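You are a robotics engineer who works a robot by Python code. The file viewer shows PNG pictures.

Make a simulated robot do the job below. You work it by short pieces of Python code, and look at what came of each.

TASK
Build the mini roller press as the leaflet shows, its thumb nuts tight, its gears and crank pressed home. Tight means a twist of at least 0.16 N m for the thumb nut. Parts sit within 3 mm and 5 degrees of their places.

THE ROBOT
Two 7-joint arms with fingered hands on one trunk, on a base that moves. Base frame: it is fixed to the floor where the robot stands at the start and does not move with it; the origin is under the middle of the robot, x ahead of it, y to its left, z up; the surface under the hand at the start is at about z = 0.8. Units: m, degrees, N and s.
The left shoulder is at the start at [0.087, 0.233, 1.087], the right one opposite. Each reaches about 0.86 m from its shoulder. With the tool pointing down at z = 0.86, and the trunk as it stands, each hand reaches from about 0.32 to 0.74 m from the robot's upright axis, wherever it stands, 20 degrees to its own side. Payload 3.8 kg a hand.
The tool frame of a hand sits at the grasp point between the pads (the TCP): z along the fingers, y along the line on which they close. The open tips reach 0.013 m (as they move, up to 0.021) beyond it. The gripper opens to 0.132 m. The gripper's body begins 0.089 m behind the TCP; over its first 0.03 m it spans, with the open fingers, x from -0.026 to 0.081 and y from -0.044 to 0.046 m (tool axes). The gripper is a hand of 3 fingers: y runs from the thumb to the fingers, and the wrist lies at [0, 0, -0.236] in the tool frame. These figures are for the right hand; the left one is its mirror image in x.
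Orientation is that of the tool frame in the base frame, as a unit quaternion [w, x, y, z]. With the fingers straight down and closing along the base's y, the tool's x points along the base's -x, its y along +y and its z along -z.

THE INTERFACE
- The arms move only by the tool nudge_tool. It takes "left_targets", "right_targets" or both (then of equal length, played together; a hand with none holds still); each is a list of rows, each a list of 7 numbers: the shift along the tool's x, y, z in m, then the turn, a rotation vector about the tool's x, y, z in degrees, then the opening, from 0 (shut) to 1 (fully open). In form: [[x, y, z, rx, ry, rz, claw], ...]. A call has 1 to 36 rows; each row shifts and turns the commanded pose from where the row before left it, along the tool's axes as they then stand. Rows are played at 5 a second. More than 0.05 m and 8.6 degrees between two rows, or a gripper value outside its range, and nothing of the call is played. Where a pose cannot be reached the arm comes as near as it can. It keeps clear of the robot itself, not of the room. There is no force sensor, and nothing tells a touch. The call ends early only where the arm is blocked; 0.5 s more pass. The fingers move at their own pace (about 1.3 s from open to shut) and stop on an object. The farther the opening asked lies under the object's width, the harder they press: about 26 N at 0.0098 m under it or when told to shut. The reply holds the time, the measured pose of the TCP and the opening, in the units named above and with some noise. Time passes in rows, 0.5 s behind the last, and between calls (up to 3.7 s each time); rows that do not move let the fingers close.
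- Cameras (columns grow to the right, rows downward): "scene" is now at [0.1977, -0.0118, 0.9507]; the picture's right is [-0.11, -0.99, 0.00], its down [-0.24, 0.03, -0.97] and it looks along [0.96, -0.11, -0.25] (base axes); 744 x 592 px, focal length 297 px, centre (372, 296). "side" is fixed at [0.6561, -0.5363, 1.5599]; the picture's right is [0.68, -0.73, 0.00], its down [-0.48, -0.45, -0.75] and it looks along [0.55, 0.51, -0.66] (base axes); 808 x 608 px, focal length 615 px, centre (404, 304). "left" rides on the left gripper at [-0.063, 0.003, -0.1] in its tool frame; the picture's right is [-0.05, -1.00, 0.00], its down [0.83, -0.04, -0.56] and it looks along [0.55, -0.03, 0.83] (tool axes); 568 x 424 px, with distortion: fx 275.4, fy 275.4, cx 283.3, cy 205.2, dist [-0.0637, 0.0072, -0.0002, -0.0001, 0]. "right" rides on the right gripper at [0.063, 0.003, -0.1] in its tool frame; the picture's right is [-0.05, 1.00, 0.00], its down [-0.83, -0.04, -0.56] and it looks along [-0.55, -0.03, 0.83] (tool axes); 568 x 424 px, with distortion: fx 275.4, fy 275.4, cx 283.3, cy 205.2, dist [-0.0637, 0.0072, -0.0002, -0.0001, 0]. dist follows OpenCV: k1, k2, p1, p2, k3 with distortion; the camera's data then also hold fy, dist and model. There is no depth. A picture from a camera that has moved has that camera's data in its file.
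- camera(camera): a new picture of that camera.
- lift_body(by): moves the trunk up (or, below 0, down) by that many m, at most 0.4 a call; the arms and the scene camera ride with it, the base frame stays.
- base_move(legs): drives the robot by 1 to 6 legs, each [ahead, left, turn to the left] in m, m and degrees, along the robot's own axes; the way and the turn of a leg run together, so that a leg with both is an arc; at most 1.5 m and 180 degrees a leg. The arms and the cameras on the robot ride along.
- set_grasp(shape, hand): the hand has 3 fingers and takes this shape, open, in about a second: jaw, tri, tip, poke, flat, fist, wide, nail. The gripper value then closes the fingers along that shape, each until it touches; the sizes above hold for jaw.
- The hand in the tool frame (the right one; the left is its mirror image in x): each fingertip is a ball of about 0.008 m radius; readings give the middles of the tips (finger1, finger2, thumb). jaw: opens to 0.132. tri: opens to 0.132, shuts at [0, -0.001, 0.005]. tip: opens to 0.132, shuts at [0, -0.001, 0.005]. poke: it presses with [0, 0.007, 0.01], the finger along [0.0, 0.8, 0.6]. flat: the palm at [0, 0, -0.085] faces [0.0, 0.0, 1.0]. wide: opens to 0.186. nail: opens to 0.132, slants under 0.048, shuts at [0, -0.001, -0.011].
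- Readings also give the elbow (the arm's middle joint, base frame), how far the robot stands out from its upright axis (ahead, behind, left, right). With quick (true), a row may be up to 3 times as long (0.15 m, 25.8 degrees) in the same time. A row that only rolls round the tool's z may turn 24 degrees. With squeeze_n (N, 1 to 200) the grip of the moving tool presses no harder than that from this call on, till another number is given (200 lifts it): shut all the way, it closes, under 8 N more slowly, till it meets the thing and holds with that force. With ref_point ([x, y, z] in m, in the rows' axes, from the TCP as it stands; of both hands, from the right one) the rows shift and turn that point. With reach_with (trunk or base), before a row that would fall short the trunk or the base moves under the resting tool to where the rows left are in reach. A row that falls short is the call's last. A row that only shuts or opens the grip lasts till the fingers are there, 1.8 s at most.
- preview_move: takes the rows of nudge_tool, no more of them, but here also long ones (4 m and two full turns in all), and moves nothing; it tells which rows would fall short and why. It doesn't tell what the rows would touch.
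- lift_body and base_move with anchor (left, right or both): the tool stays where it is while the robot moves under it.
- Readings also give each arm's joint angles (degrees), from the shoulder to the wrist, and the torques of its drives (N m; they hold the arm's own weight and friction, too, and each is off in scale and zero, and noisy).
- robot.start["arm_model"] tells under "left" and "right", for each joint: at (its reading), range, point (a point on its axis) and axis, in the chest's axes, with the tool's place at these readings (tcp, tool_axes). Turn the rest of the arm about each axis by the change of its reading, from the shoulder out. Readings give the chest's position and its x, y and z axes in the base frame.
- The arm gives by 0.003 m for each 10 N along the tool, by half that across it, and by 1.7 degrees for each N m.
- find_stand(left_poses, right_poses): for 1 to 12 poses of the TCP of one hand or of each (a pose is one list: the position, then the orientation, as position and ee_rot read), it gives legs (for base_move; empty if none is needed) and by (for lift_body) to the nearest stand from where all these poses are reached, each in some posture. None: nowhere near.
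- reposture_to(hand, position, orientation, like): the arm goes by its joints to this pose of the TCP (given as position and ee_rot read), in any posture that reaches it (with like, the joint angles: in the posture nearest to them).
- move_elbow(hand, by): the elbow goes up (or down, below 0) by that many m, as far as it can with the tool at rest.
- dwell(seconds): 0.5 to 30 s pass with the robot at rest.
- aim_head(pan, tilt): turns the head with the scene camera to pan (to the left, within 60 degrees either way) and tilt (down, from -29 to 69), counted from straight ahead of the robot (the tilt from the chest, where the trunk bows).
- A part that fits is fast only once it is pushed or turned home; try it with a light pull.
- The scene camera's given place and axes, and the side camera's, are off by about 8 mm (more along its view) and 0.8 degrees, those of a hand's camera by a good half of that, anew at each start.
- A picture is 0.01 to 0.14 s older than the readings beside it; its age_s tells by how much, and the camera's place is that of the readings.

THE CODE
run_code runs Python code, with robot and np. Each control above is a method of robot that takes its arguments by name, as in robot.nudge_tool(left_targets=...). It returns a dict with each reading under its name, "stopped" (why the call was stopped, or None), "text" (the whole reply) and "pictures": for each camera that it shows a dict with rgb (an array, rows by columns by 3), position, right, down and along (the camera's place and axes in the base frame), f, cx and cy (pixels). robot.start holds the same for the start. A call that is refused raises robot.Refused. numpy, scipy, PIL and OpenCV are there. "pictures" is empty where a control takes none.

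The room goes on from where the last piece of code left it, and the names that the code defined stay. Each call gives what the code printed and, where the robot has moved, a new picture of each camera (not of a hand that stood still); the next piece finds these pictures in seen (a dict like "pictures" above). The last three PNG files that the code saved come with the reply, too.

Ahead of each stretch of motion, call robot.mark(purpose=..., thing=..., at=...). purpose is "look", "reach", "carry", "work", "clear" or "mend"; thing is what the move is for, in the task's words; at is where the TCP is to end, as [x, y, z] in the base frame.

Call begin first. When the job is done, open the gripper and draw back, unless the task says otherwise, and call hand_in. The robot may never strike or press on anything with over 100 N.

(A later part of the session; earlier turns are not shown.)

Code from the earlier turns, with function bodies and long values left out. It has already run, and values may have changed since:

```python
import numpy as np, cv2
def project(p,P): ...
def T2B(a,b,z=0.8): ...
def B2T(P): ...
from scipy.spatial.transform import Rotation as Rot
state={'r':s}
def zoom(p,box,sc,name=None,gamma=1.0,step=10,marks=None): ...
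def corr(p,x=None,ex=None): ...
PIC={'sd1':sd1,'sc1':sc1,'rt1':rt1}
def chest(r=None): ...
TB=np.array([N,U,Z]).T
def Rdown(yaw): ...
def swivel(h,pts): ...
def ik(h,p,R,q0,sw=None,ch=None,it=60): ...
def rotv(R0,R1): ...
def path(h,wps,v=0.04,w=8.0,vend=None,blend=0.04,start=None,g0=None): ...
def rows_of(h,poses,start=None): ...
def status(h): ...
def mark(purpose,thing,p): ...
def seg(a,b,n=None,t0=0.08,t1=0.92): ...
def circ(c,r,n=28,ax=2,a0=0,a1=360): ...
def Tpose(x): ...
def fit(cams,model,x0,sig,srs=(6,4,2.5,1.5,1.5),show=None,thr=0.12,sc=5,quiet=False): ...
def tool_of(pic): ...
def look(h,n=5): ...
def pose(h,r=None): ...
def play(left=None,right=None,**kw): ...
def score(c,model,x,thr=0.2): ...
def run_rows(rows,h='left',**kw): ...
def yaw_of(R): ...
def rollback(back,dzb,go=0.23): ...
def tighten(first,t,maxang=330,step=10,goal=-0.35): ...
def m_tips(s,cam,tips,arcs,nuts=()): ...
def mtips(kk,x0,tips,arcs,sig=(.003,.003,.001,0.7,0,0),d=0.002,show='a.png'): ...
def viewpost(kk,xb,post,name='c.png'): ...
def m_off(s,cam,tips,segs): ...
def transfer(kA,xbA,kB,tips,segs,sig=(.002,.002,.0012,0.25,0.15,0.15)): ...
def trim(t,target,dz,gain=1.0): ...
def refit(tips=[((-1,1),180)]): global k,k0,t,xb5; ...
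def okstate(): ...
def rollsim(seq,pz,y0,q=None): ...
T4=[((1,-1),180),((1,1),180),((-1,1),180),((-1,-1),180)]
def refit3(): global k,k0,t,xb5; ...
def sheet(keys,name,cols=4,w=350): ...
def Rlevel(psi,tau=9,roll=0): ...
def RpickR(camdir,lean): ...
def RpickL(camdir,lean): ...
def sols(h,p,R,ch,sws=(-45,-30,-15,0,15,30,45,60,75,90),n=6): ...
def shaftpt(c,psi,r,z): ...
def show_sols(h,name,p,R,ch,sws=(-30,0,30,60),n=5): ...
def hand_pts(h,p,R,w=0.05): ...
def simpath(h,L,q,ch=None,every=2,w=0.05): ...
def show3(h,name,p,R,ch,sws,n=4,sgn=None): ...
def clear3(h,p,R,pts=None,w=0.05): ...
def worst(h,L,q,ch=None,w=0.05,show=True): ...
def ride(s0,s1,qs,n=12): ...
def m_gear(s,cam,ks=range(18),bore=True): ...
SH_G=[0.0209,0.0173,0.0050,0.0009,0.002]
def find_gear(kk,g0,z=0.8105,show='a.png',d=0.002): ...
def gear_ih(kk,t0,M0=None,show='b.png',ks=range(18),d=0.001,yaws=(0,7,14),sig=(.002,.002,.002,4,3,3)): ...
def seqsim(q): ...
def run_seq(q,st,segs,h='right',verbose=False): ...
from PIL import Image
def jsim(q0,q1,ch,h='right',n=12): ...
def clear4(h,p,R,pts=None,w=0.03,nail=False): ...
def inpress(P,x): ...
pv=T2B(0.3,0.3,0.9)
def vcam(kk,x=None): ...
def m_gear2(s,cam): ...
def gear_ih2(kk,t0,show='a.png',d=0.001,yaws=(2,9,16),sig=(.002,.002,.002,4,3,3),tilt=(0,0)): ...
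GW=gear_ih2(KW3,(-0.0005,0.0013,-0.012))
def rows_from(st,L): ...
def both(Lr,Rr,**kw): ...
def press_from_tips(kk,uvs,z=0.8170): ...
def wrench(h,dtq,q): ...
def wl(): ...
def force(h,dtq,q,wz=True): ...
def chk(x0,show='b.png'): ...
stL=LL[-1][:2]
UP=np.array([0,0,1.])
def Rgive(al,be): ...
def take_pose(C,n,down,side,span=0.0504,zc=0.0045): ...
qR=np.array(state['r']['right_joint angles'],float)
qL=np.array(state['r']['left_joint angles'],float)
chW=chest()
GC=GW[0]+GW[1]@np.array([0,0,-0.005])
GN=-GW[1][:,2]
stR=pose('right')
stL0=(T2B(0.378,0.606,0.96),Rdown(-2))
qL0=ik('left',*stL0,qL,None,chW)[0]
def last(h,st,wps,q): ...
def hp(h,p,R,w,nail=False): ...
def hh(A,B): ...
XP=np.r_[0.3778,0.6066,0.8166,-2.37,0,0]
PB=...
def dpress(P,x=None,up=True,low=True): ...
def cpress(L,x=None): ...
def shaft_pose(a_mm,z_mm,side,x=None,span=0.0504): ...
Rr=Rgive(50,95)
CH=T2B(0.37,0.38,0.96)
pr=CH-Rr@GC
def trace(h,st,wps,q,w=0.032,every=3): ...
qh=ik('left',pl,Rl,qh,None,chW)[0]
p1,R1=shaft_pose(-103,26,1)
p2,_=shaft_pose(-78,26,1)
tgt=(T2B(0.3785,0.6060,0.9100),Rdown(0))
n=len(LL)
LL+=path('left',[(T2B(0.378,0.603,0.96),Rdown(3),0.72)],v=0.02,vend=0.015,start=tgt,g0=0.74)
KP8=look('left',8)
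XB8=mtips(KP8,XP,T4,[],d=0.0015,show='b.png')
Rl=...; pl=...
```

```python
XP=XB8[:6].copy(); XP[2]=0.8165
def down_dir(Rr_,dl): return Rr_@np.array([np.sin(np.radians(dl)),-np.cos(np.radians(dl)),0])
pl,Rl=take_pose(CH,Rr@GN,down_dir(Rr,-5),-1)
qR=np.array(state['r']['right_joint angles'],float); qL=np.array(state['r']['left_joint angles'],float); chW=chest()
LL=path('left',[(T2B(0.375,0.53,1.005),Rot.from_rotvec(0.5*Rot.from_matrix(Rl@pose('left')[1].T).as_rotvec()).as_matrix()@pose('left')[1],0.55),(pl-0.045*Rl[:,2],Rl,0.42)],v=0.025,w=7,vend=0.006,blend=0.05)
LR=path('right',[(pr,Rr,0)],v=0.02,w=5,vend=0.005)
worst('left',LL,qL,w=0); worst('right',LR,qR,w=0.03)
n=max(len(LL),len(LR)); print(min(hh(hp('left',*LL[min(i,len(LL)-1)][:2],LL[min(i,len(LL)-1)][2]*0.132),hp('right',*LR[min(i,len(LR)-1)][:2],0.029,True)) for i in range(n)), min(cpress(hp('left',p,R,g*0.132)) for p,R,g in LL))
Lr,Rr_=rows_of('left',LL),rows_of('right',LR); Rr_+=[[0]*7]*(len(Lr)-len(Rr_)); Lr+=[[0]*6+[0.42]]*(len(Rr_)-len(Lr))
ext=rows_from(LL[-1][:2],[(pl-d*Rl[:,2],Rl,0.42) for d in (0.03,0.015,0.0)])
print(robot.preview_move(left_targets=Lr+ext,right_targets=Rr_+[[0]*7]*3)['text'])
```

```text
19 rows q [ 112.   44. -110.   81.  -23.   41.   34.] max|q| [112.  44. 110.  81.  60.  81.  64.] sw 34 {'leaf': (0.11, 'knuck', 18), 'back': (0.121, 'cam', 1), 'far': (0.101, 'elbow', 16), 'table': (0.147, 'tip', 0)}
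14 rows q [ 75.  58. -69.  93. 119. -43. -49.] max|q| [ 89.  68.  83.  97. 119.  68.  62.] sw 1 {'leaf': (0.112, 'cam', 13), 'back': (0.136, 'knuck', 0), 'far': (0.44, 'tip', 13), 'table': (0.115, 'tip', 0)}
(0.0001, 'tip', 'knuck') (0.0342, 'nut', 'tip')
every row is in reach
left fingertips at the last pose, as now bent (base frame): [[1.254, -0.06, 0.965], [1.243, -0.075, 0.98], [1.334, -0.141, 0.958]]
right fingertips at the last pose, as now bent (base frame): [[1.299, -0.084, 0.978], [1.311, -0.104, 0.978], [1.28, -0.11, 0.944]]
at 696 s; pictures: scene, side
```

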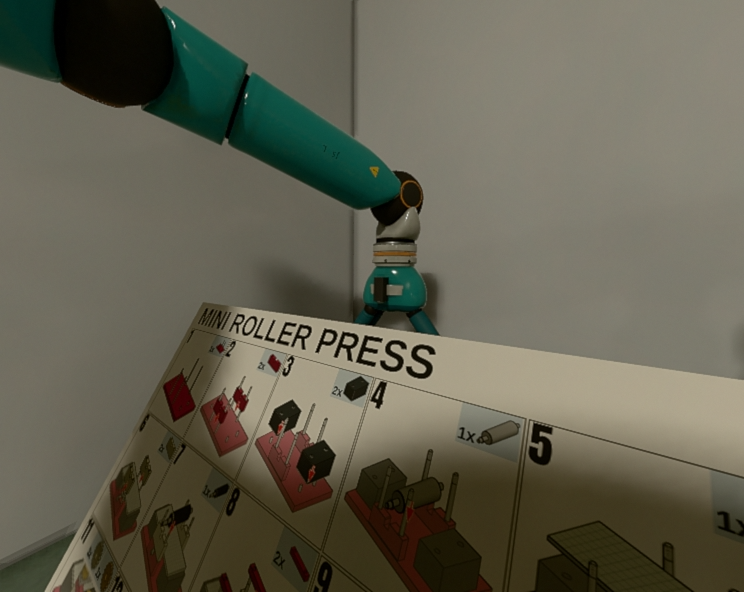

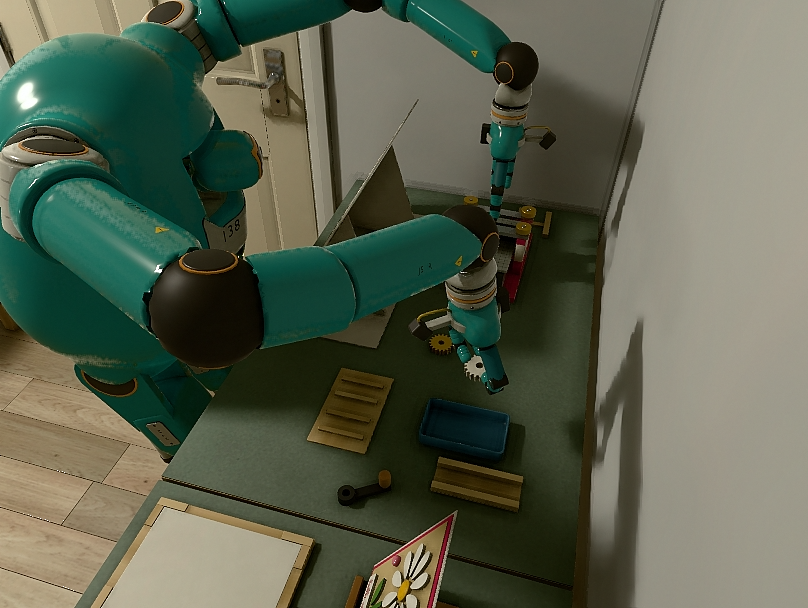

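```python
nG=Rr@GN; g_app=0.5
pre=pl-0.04*Rl[:,2]+0.010*nG
R0=pose('left')[1]
LL=path('left',[(T2B(0.375,0.53,1.0),Rot.from_rotvec(0.55*Rot.from_matrix(Rl@R0.T).as_rotvec()).as_matrix()@R0,0.6),(pre,Rl,g_app)],v=0.025,w=7,vend=0.006,blend=0.05)
n=max(len(LL),len(LR)); cl=min(hh(hp('left',*LL[min(i,len(LL)-1)][:2],LL[min(i,len(LL)-1)][2]*0.132),hp('right',*LR[min(i,len(LR)-1)][:2],0.029,True)) for i in range(n))
print(cl,[hh(hp('left',pre+(pl-pre)*t,Rl,0.066),hp('right',pr,Rr,0.029,True)) for t in (0.25,0.5,0.75,1)])
if cl[0]>0.006:
    mark('carry','white gear',pr)
    r=play(left=LL,right=LR)
    KH1=look('left',8); KH1r=look('right',8)
    Image.fromarray(np.clip(PIC[KH1]['rgb'],0,255).astype(np.uint8)).resize((1136,848)).save('a.png')
```

```text
(0.007, 'tip', 'dist') [(0.0088, 'tip', 'mid'), (0.0135, 'dist', 'knuck'), (0.013, 'knuck', 'knuck'), (0.0106, 'knuck', 'knuck')]
["left joints allow a turn about the tool's z of: [230.0, -180.0]", "right joints allow a turn about the tool's z of: [250.0, -130.0]"]
left t=700.7 TCP [0.3642 0.4105 0.9907] yaw 111.8 tilt 41.2 w 0.0662 q [110.9, 44.5, -109.8, 81.8, -22.9, 39.6, 33.0] sw 34 {'leaf': (0.106, 'fing'), 'back': (0.163, 'fing'), 'far': (0.075, 'elbow')}
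   tips [[-0.0122, 0.0408, 0.0045], [0.0123, 0.041, 0.005], [-0.0002, -0.0422, 0.0041]] tq [15.34, 4.02, 6.24, -3.06, 0.36, -0.23, 0.0]
   err mm [-0.4 -1.  -0.5] deg [ 0.05  0.26 -0.19]
right t=700.7 TCP [0.369  0.3878 0.9551] yaw 5.0 tilt 50.1 w 0.0275 q [74.5, 57.5, -68.6, 92.3, 118.3, -43.0, -48.2] sw 1 {'leaf': (0.11, 'cam'), 'back': (0.157, 'fore'), 'far': (0.429, 'fing')}
   tips [[0.0113, 0.0214, -0.0114], [-0.0123, 0.0218, -0.0109], [-0.0007, -0.0236, -0.0128]] tq [15.38, 4.12, 8.24, 0.52, 0.32, 0.73, 0.1]
   err mm [-0.4  3.   1.4] deg [-0.06 -0.08 -0.01]
at 701 s; pictures: scene, right, left, side, a.png
```

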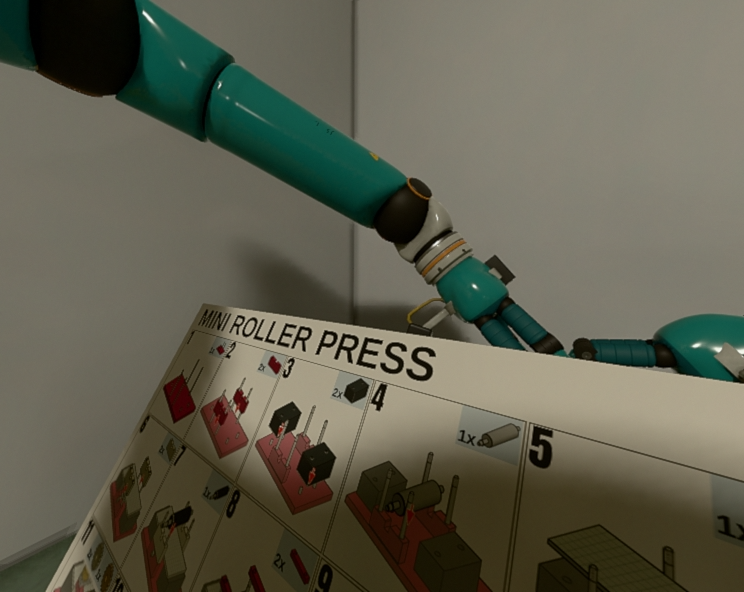

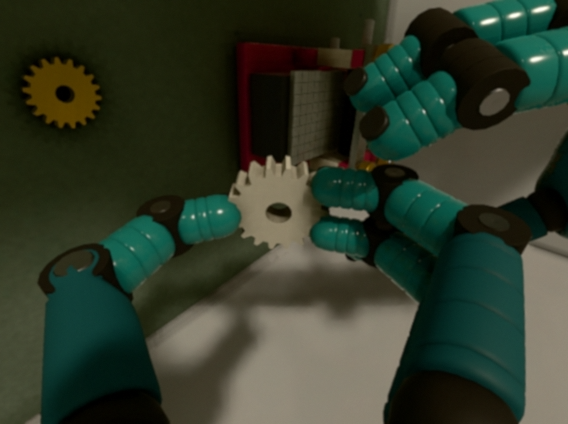

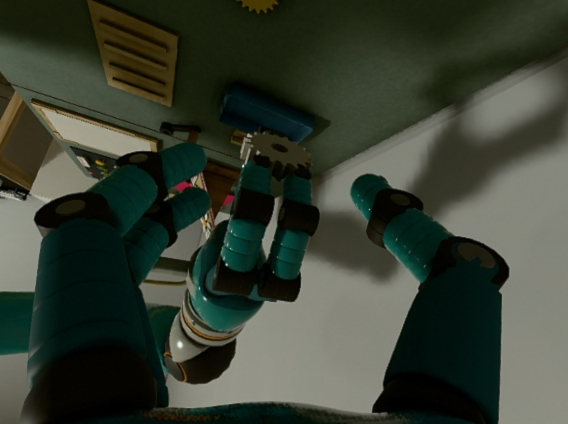

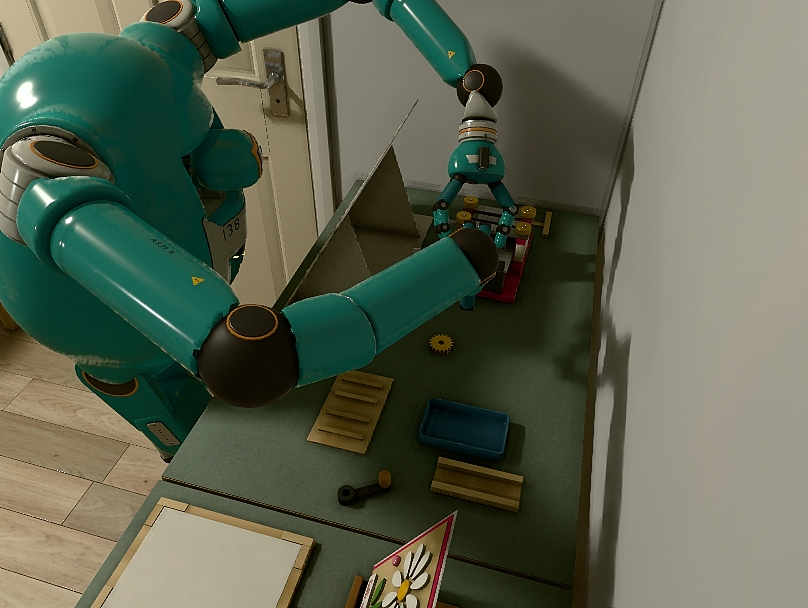

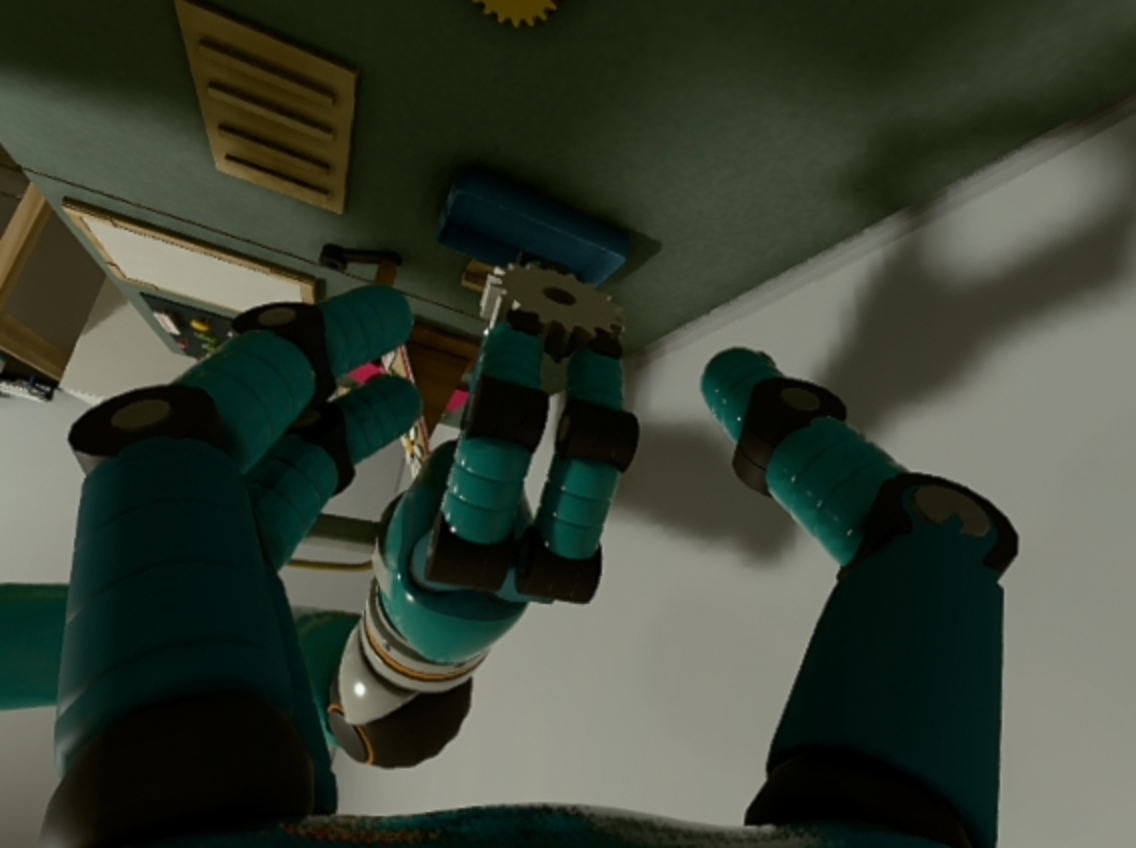

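```python
GW=gear_ih2(KH1r,GW[0],show=None,yaws=(6,),tilt=(3.7,-0.6)); GC=GW[0]+GW[1]@np.array([0,0,-0.005]); GN=-GW[1][:,2]
def m_face(s,cam,hide=(),bore=True,th=0.010):
    Rt,Rr_,hb,wt,wr=SH_G[:5]; E=[circ((0,0,0),hb,24)] if bore else []
    for i in range(18):
        if i in hide: continue
        a=np.radians(20*i); M=np.array([[np.cos(a),-np.sin(a),0],[np.sin(a),np.cos(a),0],[0,0,1]])
        for sg in(1,-1): E.append(seg(M@[Rr_,sg*wr,0],M@[Rt,sg*wt,0],1,0.55,0.55))
        E.append(seg(M@[Rt,-wt,0],M@[Rt,wt,0],1,0.5,0.5)); E.append(circ((0,0,0),Rr_,1,2,20*i+10,20*i+10.01))
    return np.vstack(E)
def fit_rel(kk,P,Q,E,sig=(.002,.002,.002,2,1,1),d=0.0015,show='a.png',thr=0.06,sc=10,yaws=(0,)):
    """fit edge set E (part frame) near world pose P,Q in picture kk; a virtual frame puts the part upright"""
    c=corr(PIC[kk]); A=TB@Q.T; cv=dict(c); cv['position']=pv+A@(c['position']-P)
    for n in('right','down','along'): cv[n]=A@np.asarray(c[n])
    mdl=lambda s,c_:E; best=None; P0=B2T(pv); ex=B2T(pv+cv['right'])-P0; ey=B2T(pv+cv['down'])-P0
    for i in(-d,0,d):
      for j in(-d,0,d):
        for y in yaws:
            try: x=fit([cv],mdl,np.r_[P0+i*ex+j*ey,y,0,0],list(sig),srs=(3,2,1.2),quiet=True,thr=thr)
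            except Exception: continue
            s=score(cv,mdl,x)
            if best is None or s>best[0]: best=(s,x)
    x=fit([cv],mdl,best[1],list(sig),srs=(1.5,1.2),show=show,sc=sc,thr=thr); P1,Q1=Tpose(x)
    return P+A.T@(P1-pv),A.T@Q1
pR_,RR_=tool_of(PIC[KH1r]); FLIP=np.diag([1.,-1,-1])
Pf=pR_+RR_@(GW[0]+GW[1]@np.array([0,0,-0.010])); Qf=RR_@GW[1]@FLIP
cl_=corr(PIC[KH1]); camd=Qf.T@(cl_['position']-Pf); az=np.degrees(np.arctan2(camd[1],camd[0])); print(az)
hide=[i for i in range(18) if 15<abs((20*i-az+180)%360-180)<50]
P1,Q1=fit_rel(KH1,Pf,Qf,m_face(None,None,hide),d=0.002)
pt,Rt=tool_of(PIC[KH1]); print('shift in left tool',(Rt.T@(P1-Pf)*1000).round(1),'turn',np.degrees(Rot.from_matrix(Rt.T@Q1@Qf.T@Rt).as_rotvec()).round(1))
zoom(PIC[KH1r],(225,5,405,175),6,'b.png',gamma=0.55)
```

```text
fit [0.3008, 0.3011, 0.9124, 6.9411, 3.9553, 0.1017] 
  sd [0.0002, 0.0001, 0.0003, 0.2476, 0.4103, 0.4567] n 74 / 79 med|e| 0.20
gear in tool [ -0.79   1.11 -12.44] axis x/z,y/z deg 3.9 -0.4 score 0.80
-93.90489553157832
fit [0.3015, 0.3038, 0.9007, 0.9324, 1.4518, 0.7313] 
  sd [0.0001, 0.0009, 0.0004, 0.5317, 0.2862, 0.2768] n 63 / 84 med|e| 0.13
shift in left tool [-0.3 -1.8  3.7] turn [-0.7 -1.   1.4]
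at 701 s; pictures: a.png, b.png
```

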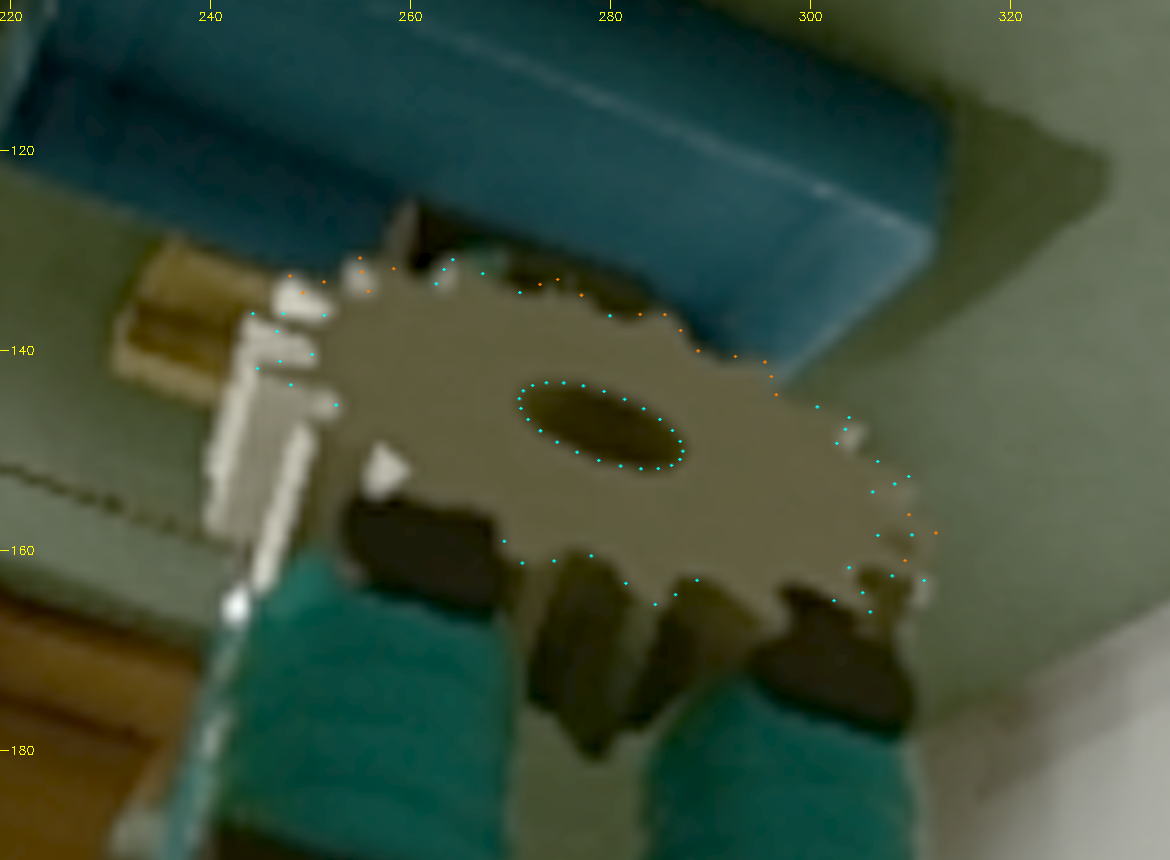

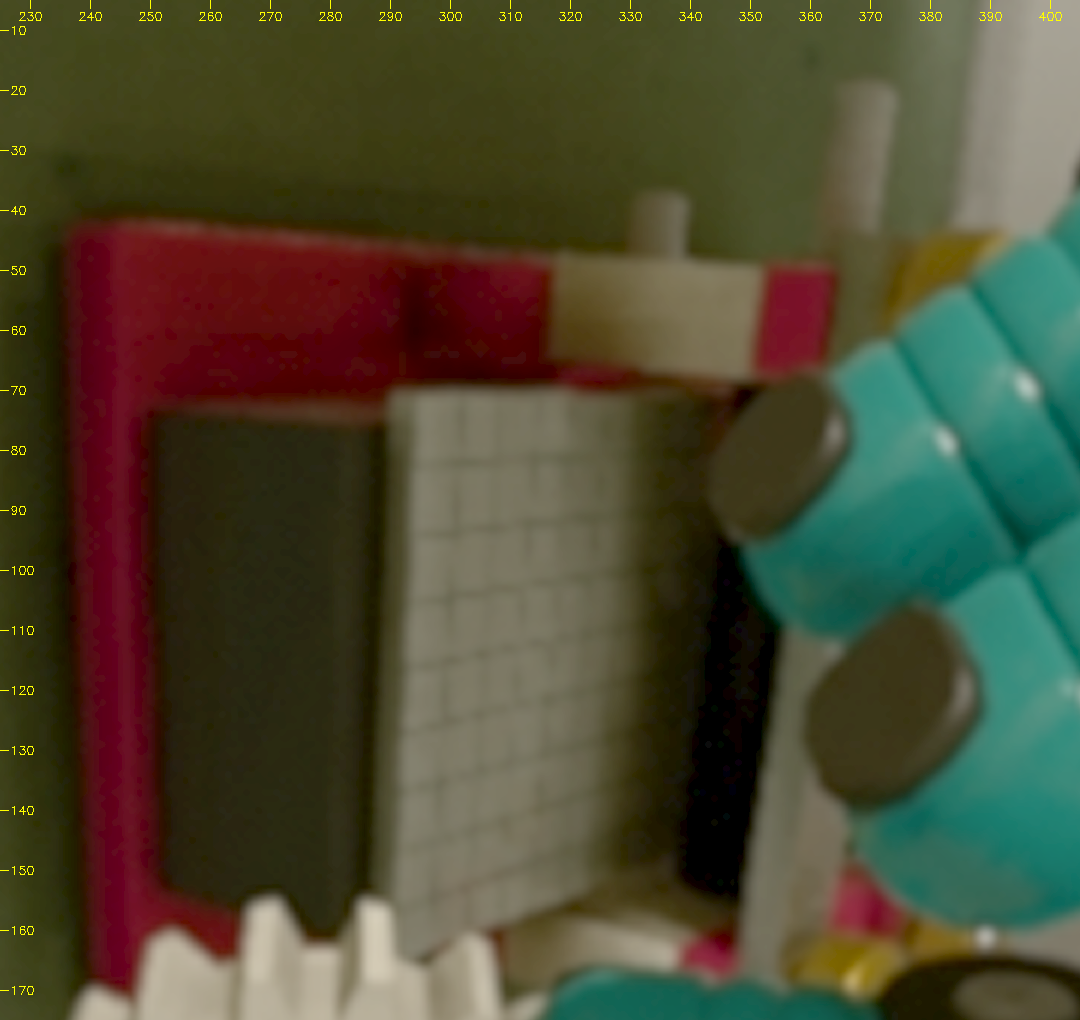

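```python
Cg=Pf+Rt@np.array([-0.0008,-0.0018,0.0024])-Qf[:,2]*0.005; nG=0.5*(Qf[:,2]+Q1[:,2]); nG/=np.linalg.norm(nG)
pl,Rl=take_pose(Cg,nG,down_dir(RR_,-5),-1)
print((Rt.T@(pl-pt)*1000).round(1),np.degrees(rotv(Rt,Rl)).round(1))
mark('reach','white gear',pl)
LL=path('left',[(pl-0.012*Rl[:,2]+0.002*nG,Rl,0.47),(pl,Rl,0.42)],v=0.01,vend=0.003,blend=0.008,start=(pt,Rt))
r=run_rows(rows_from((pt,Rt),LL),'left')
KH2=look('left',8); KH2r=look('right',8)
zoom(PIC[KH2],(170,110,400,260),5,'a.png',gamma=0.55); zoom(PIC[KH2r],(170,60,420,290),4.5,'b.png',gamma=0.6)
```

```text
[ 7.8  1.4 40.1] [-0.  -1.3  0.7]
stopped None
left t=702.3 TCP [0.3711 0.3802 0.9667] yaw 111.3 tilt 39.8 w 0.0551 q [110.0, 38.4, -110.5, 78.6, -23.9, 37.2, 34.5] sw 36 {'leaf': (0.096, 'fore'), 'back': (0.159, 'fing'), 'far': (0.102, 'elbow')}
   tips [[-0.012, 0.0356, 0.0052], [0.012, 0.035, 0.0051], [-0.0008, -0.0368, 0.0048]] tq [15.48, 4.23, 6.3, -3.16, 0.32, -0.32, -0.02]
at 702 s; pictures: scene, left, side, a.png, b.png
```

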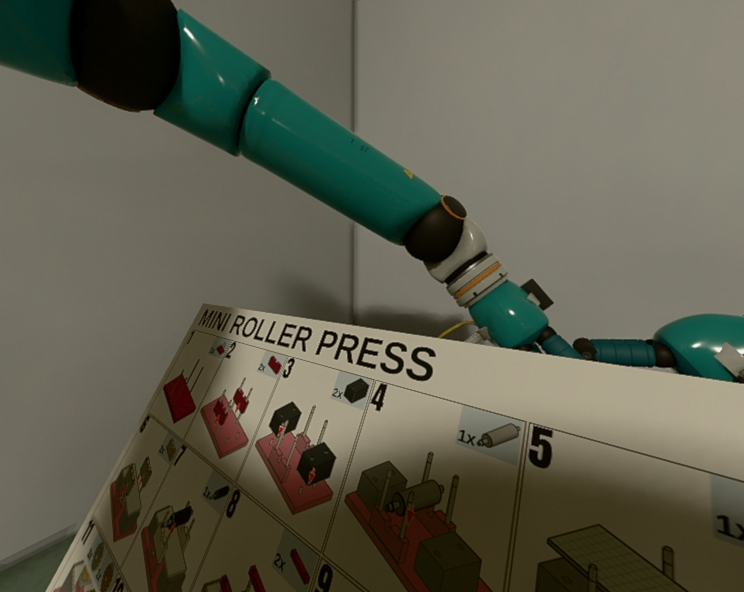

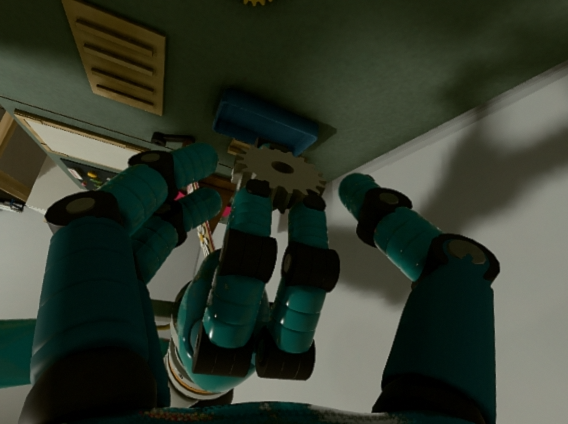

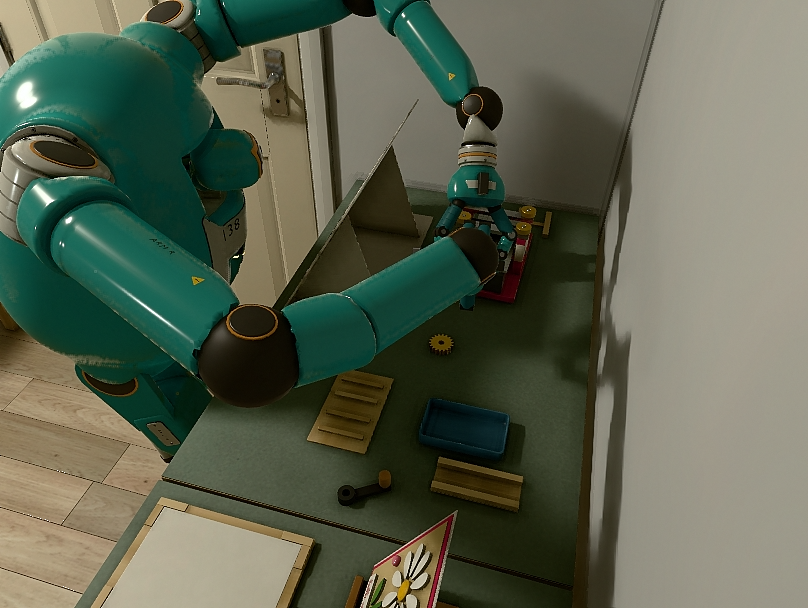

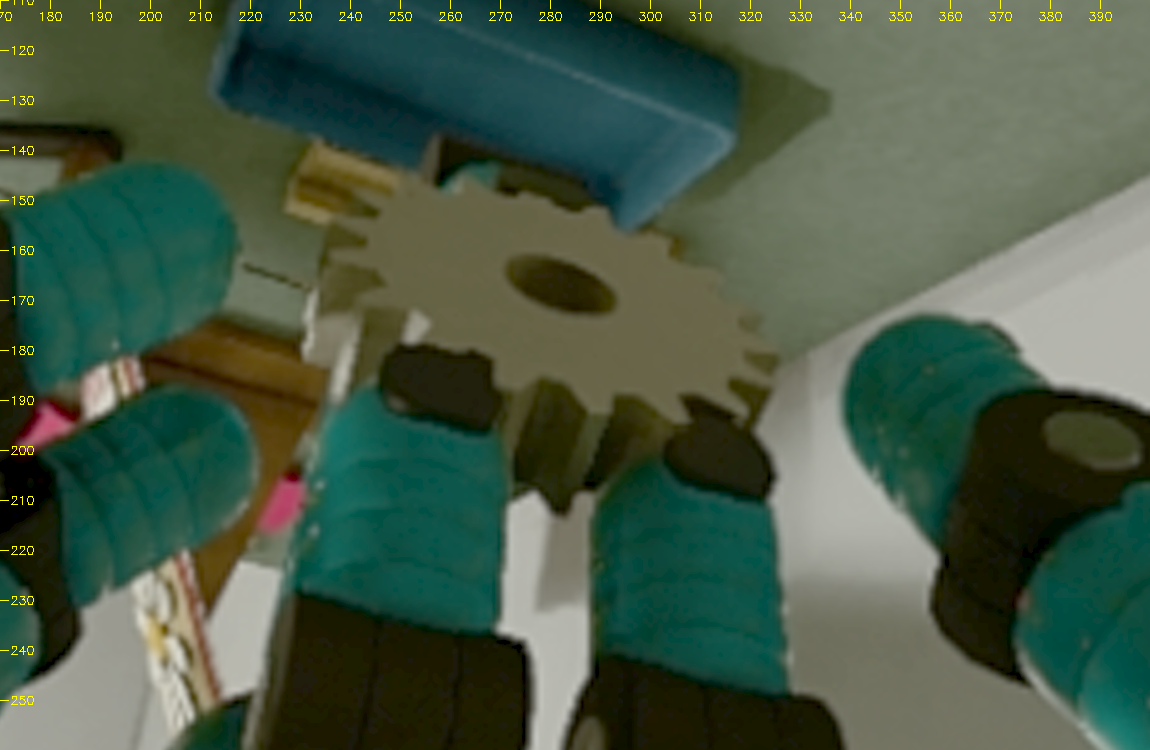

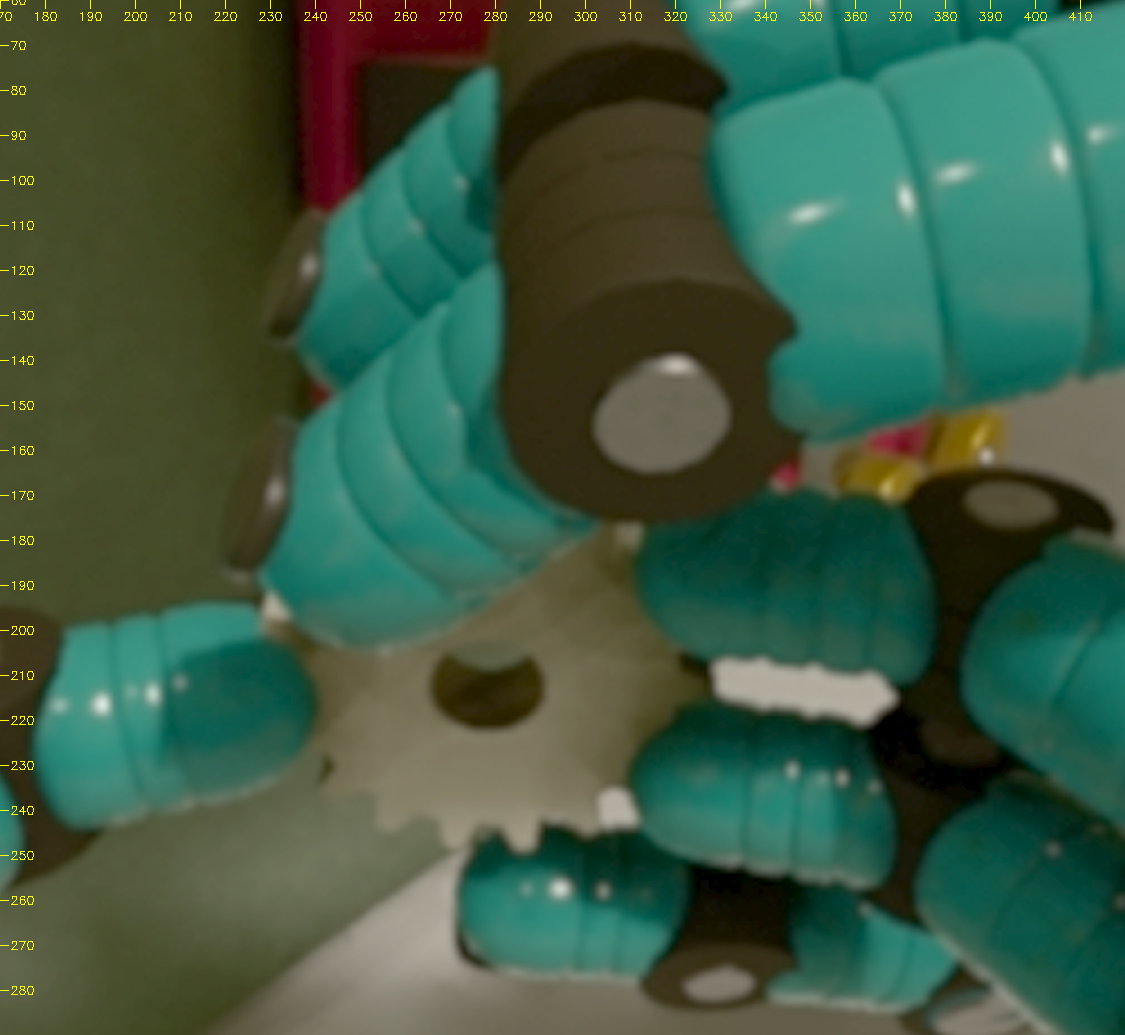

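```python
pt,Rt=tool_of(PIC[KH2]); pR_,RR_=tool_of(PIC[KH2r])
Pf=pR_+RR_@(GW[0]+GW[1]@np.array([0,0,-0.010])); Qf=RR_@GW[1]@FLIP
P1,Q1=fit_rel(KH2,Pf+Rt@np.array([-0.0008,-0.0018,0.0024]),Qf,m_face(None,None,hide),d=0.0015)
print('shift in left tool',(Rt.T@(P1-Pf)*1000).round(1),'turn',np.degrees(Rot.from_matrix(Rt.T@Q1@Qf.T@Rt).as_rotvec()).round(1))
print('centre in left tool',(Rt.T@(P1-Q1[:,2]*0.005-pt)*1000).round(1),'n',(Rt.T@Q1[:,2]).round(3))
tipsL=np.array(state['r']['left_fingertips']); print([(Q1.T@(pt+Rt@t-P1)*1000+[0,0,5]).round(1) for t in tipsL])
cr=corr(PIC[KH2r]); print([project(cr,pt+Rt@t).round(1) for t in tipsL])
zoom(PIC[KH2r],(170,60,420,290),4.5,'b.png',gamma=0.6,marks=[project(cr,pt+Rt@t+Pf-P1) for t in tipsL])
```

```text
fit [0.2992, 0.2993, 0.9003, 0.2373, 1.1969, 0.2051] 
  sd [0.0001, 0.0004, 0.0002, 0.2462, 0.1811, 0.2096] n 72 / 84 med|e| 0.18
shift in left tool [-1.3 -1.1  1.7] turn [-0.2 -0.3  1.2]
centre in left tool [-5.8  0.   4.3] n [-0.969 -0.246  0.005]
[array([-36. ,  -0.1,  -2.8]), array([-29.5,   0.1, -25.9]), array([36.9,  1.5,  4.2])]
[array([254.7, 125.5]), array([252. , 176.8]), array([285.1, 257. ])]
at 702 s; pictures: a.png, b.png
```

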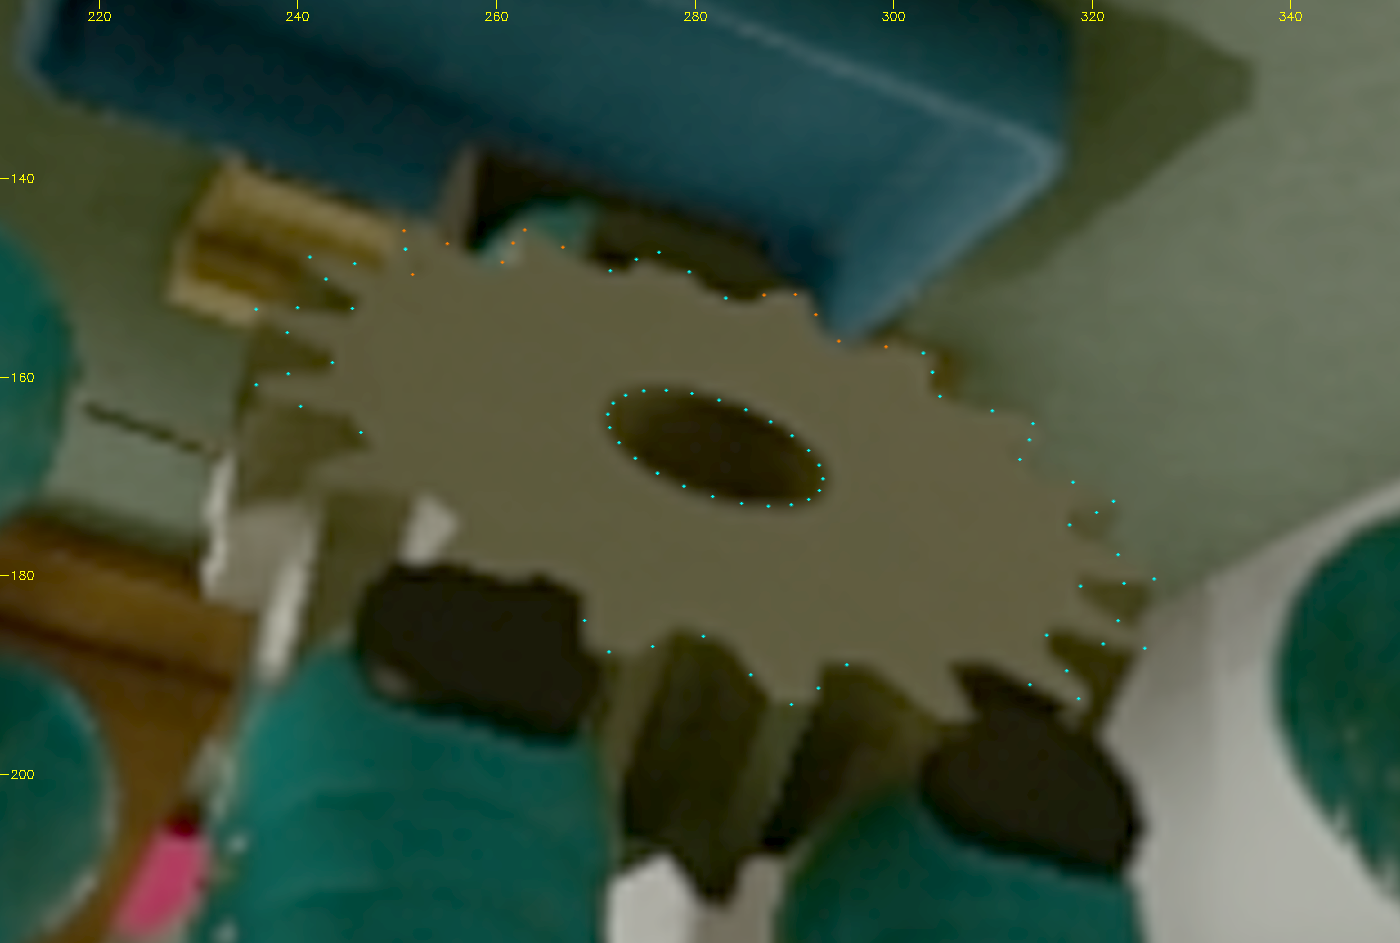

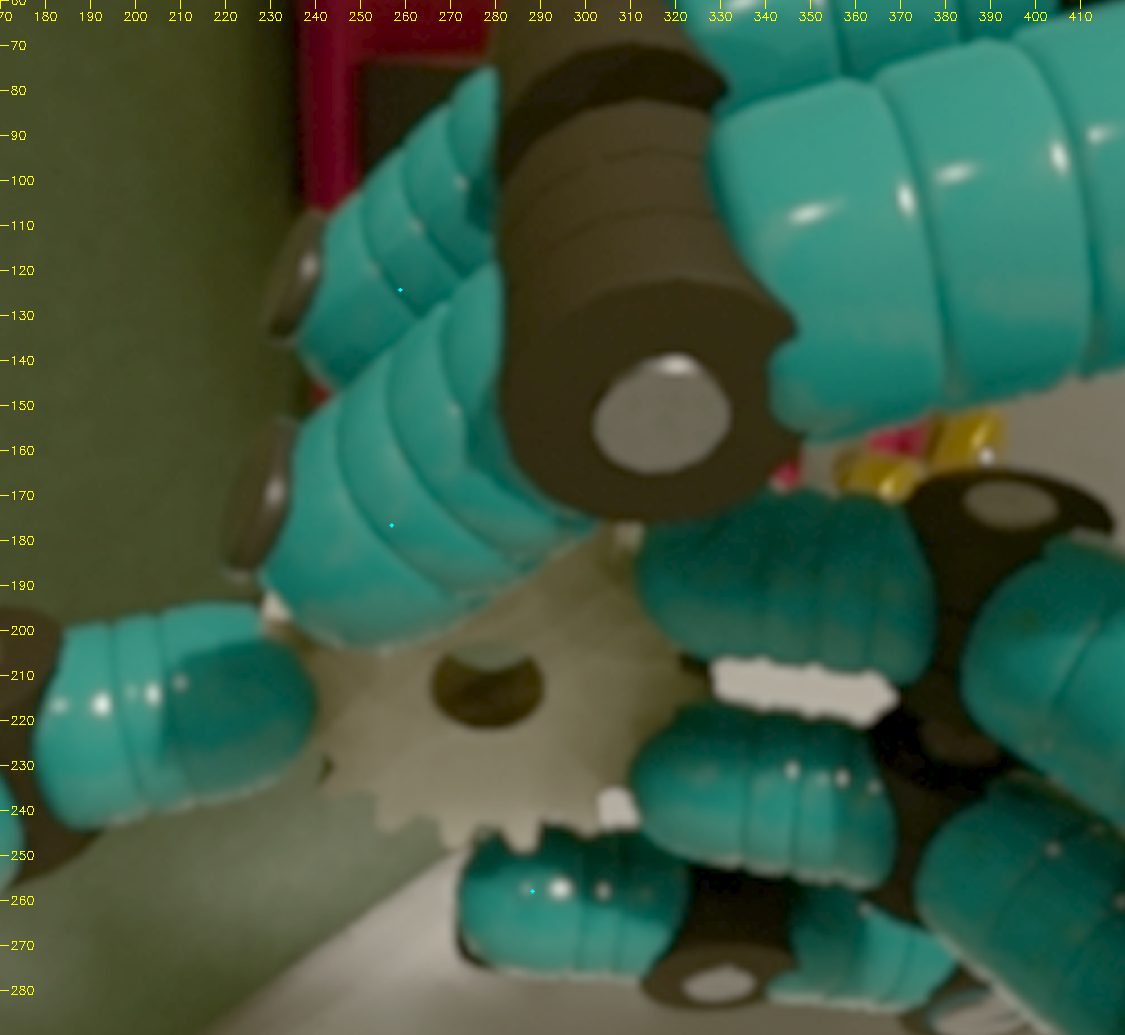

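```python
r=run_rows([[0.0002,0,0,0,0,0,0.17]]+[[0,0,0,0,0,0,0.17]]*2,'left',squeeze_n=16); status('right')
KH3=look('left',8); KH3r=look('right',5)
pt,Rt=tool_of(PIC[KH3]); P2,Q2=fit_rel(KH3,P1,Q1,m_face(None,None,hide),d=0.0015)
print('centre in left tool',(Rt.T@(P2-Q2[:,2]*0.005-pt)*1000).round(1),'n',(Rt.T@Q2[:,2]).round(3))
tipsL=np.array(state['r']['left_fingertips']); print([(Q2.T@(pt+Rt@t-P2)*1000+[0,0,5]).round(1) for t in tipsL])
zoom(PIC[KH3r],(170,60,420,290),4.5,'b.png',gamma=0.6)
```

```text
stopped None
left t=704.0 TCP [0.3723 0.3813 0.9671] yaw 111.4 tilt 39.8 w 0.0266 q [109.9, 38.4, -110.4, 78.4, -23.9, 37.3, 34.4] sw 36 {'leaf': (0.096, 'fore'), 'back': (0.167, 'fing'), 'far': (0.102, 'elbow')}
   tips [[-0.0119, 0.0251, 0.0057], [0.0121, 0.0103, 0.002], [0.0001, -0.0212, 0.0042]] tq [16.24, 4.46, 6.39, -1.77, 0.53, 0.27, 0.04]
right t=704.0 TCP [0.368  0.3877 0.9563] yaw 5.2 tilt 50.0 w 0.0275 q [74.5, 57.6, -68.6, 92.6, 118.2, -42.9, -48.1] sw 1 {'leaf': (0.109, 'cam'), 'back': (0.159, 'fore'), 'far': (0.43, 'fing')}
   tips [[0.0113, 0.0214, -0.0114], [-0.0123, 0.0218, -0.0109], [0.0, -0.0233, -0.0123]] tq [14.72, 5.26, 7.81, -1.53, -0.01, 0.94, 0.06]
fit [0.2996, 0.299, 0.8979, -0.3647, 1.0941, -1.248] 
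  sd [0.0001, 0.0005, 0.0002, 0.2484, 0.2381, 0.2221] n 56 / 84 med|e| 0.11
centre in left tool [-6.1  1.8  3.4] n [-0.964 -0.264  0.025]
[array([-24.1,   1.6,  -0.5]), array([ -3.4,  -1. , -19.8]), array([23.8,  1.6,  0.1])]
at 704 s; pictures: scene, left, side, a.png, b.png
```

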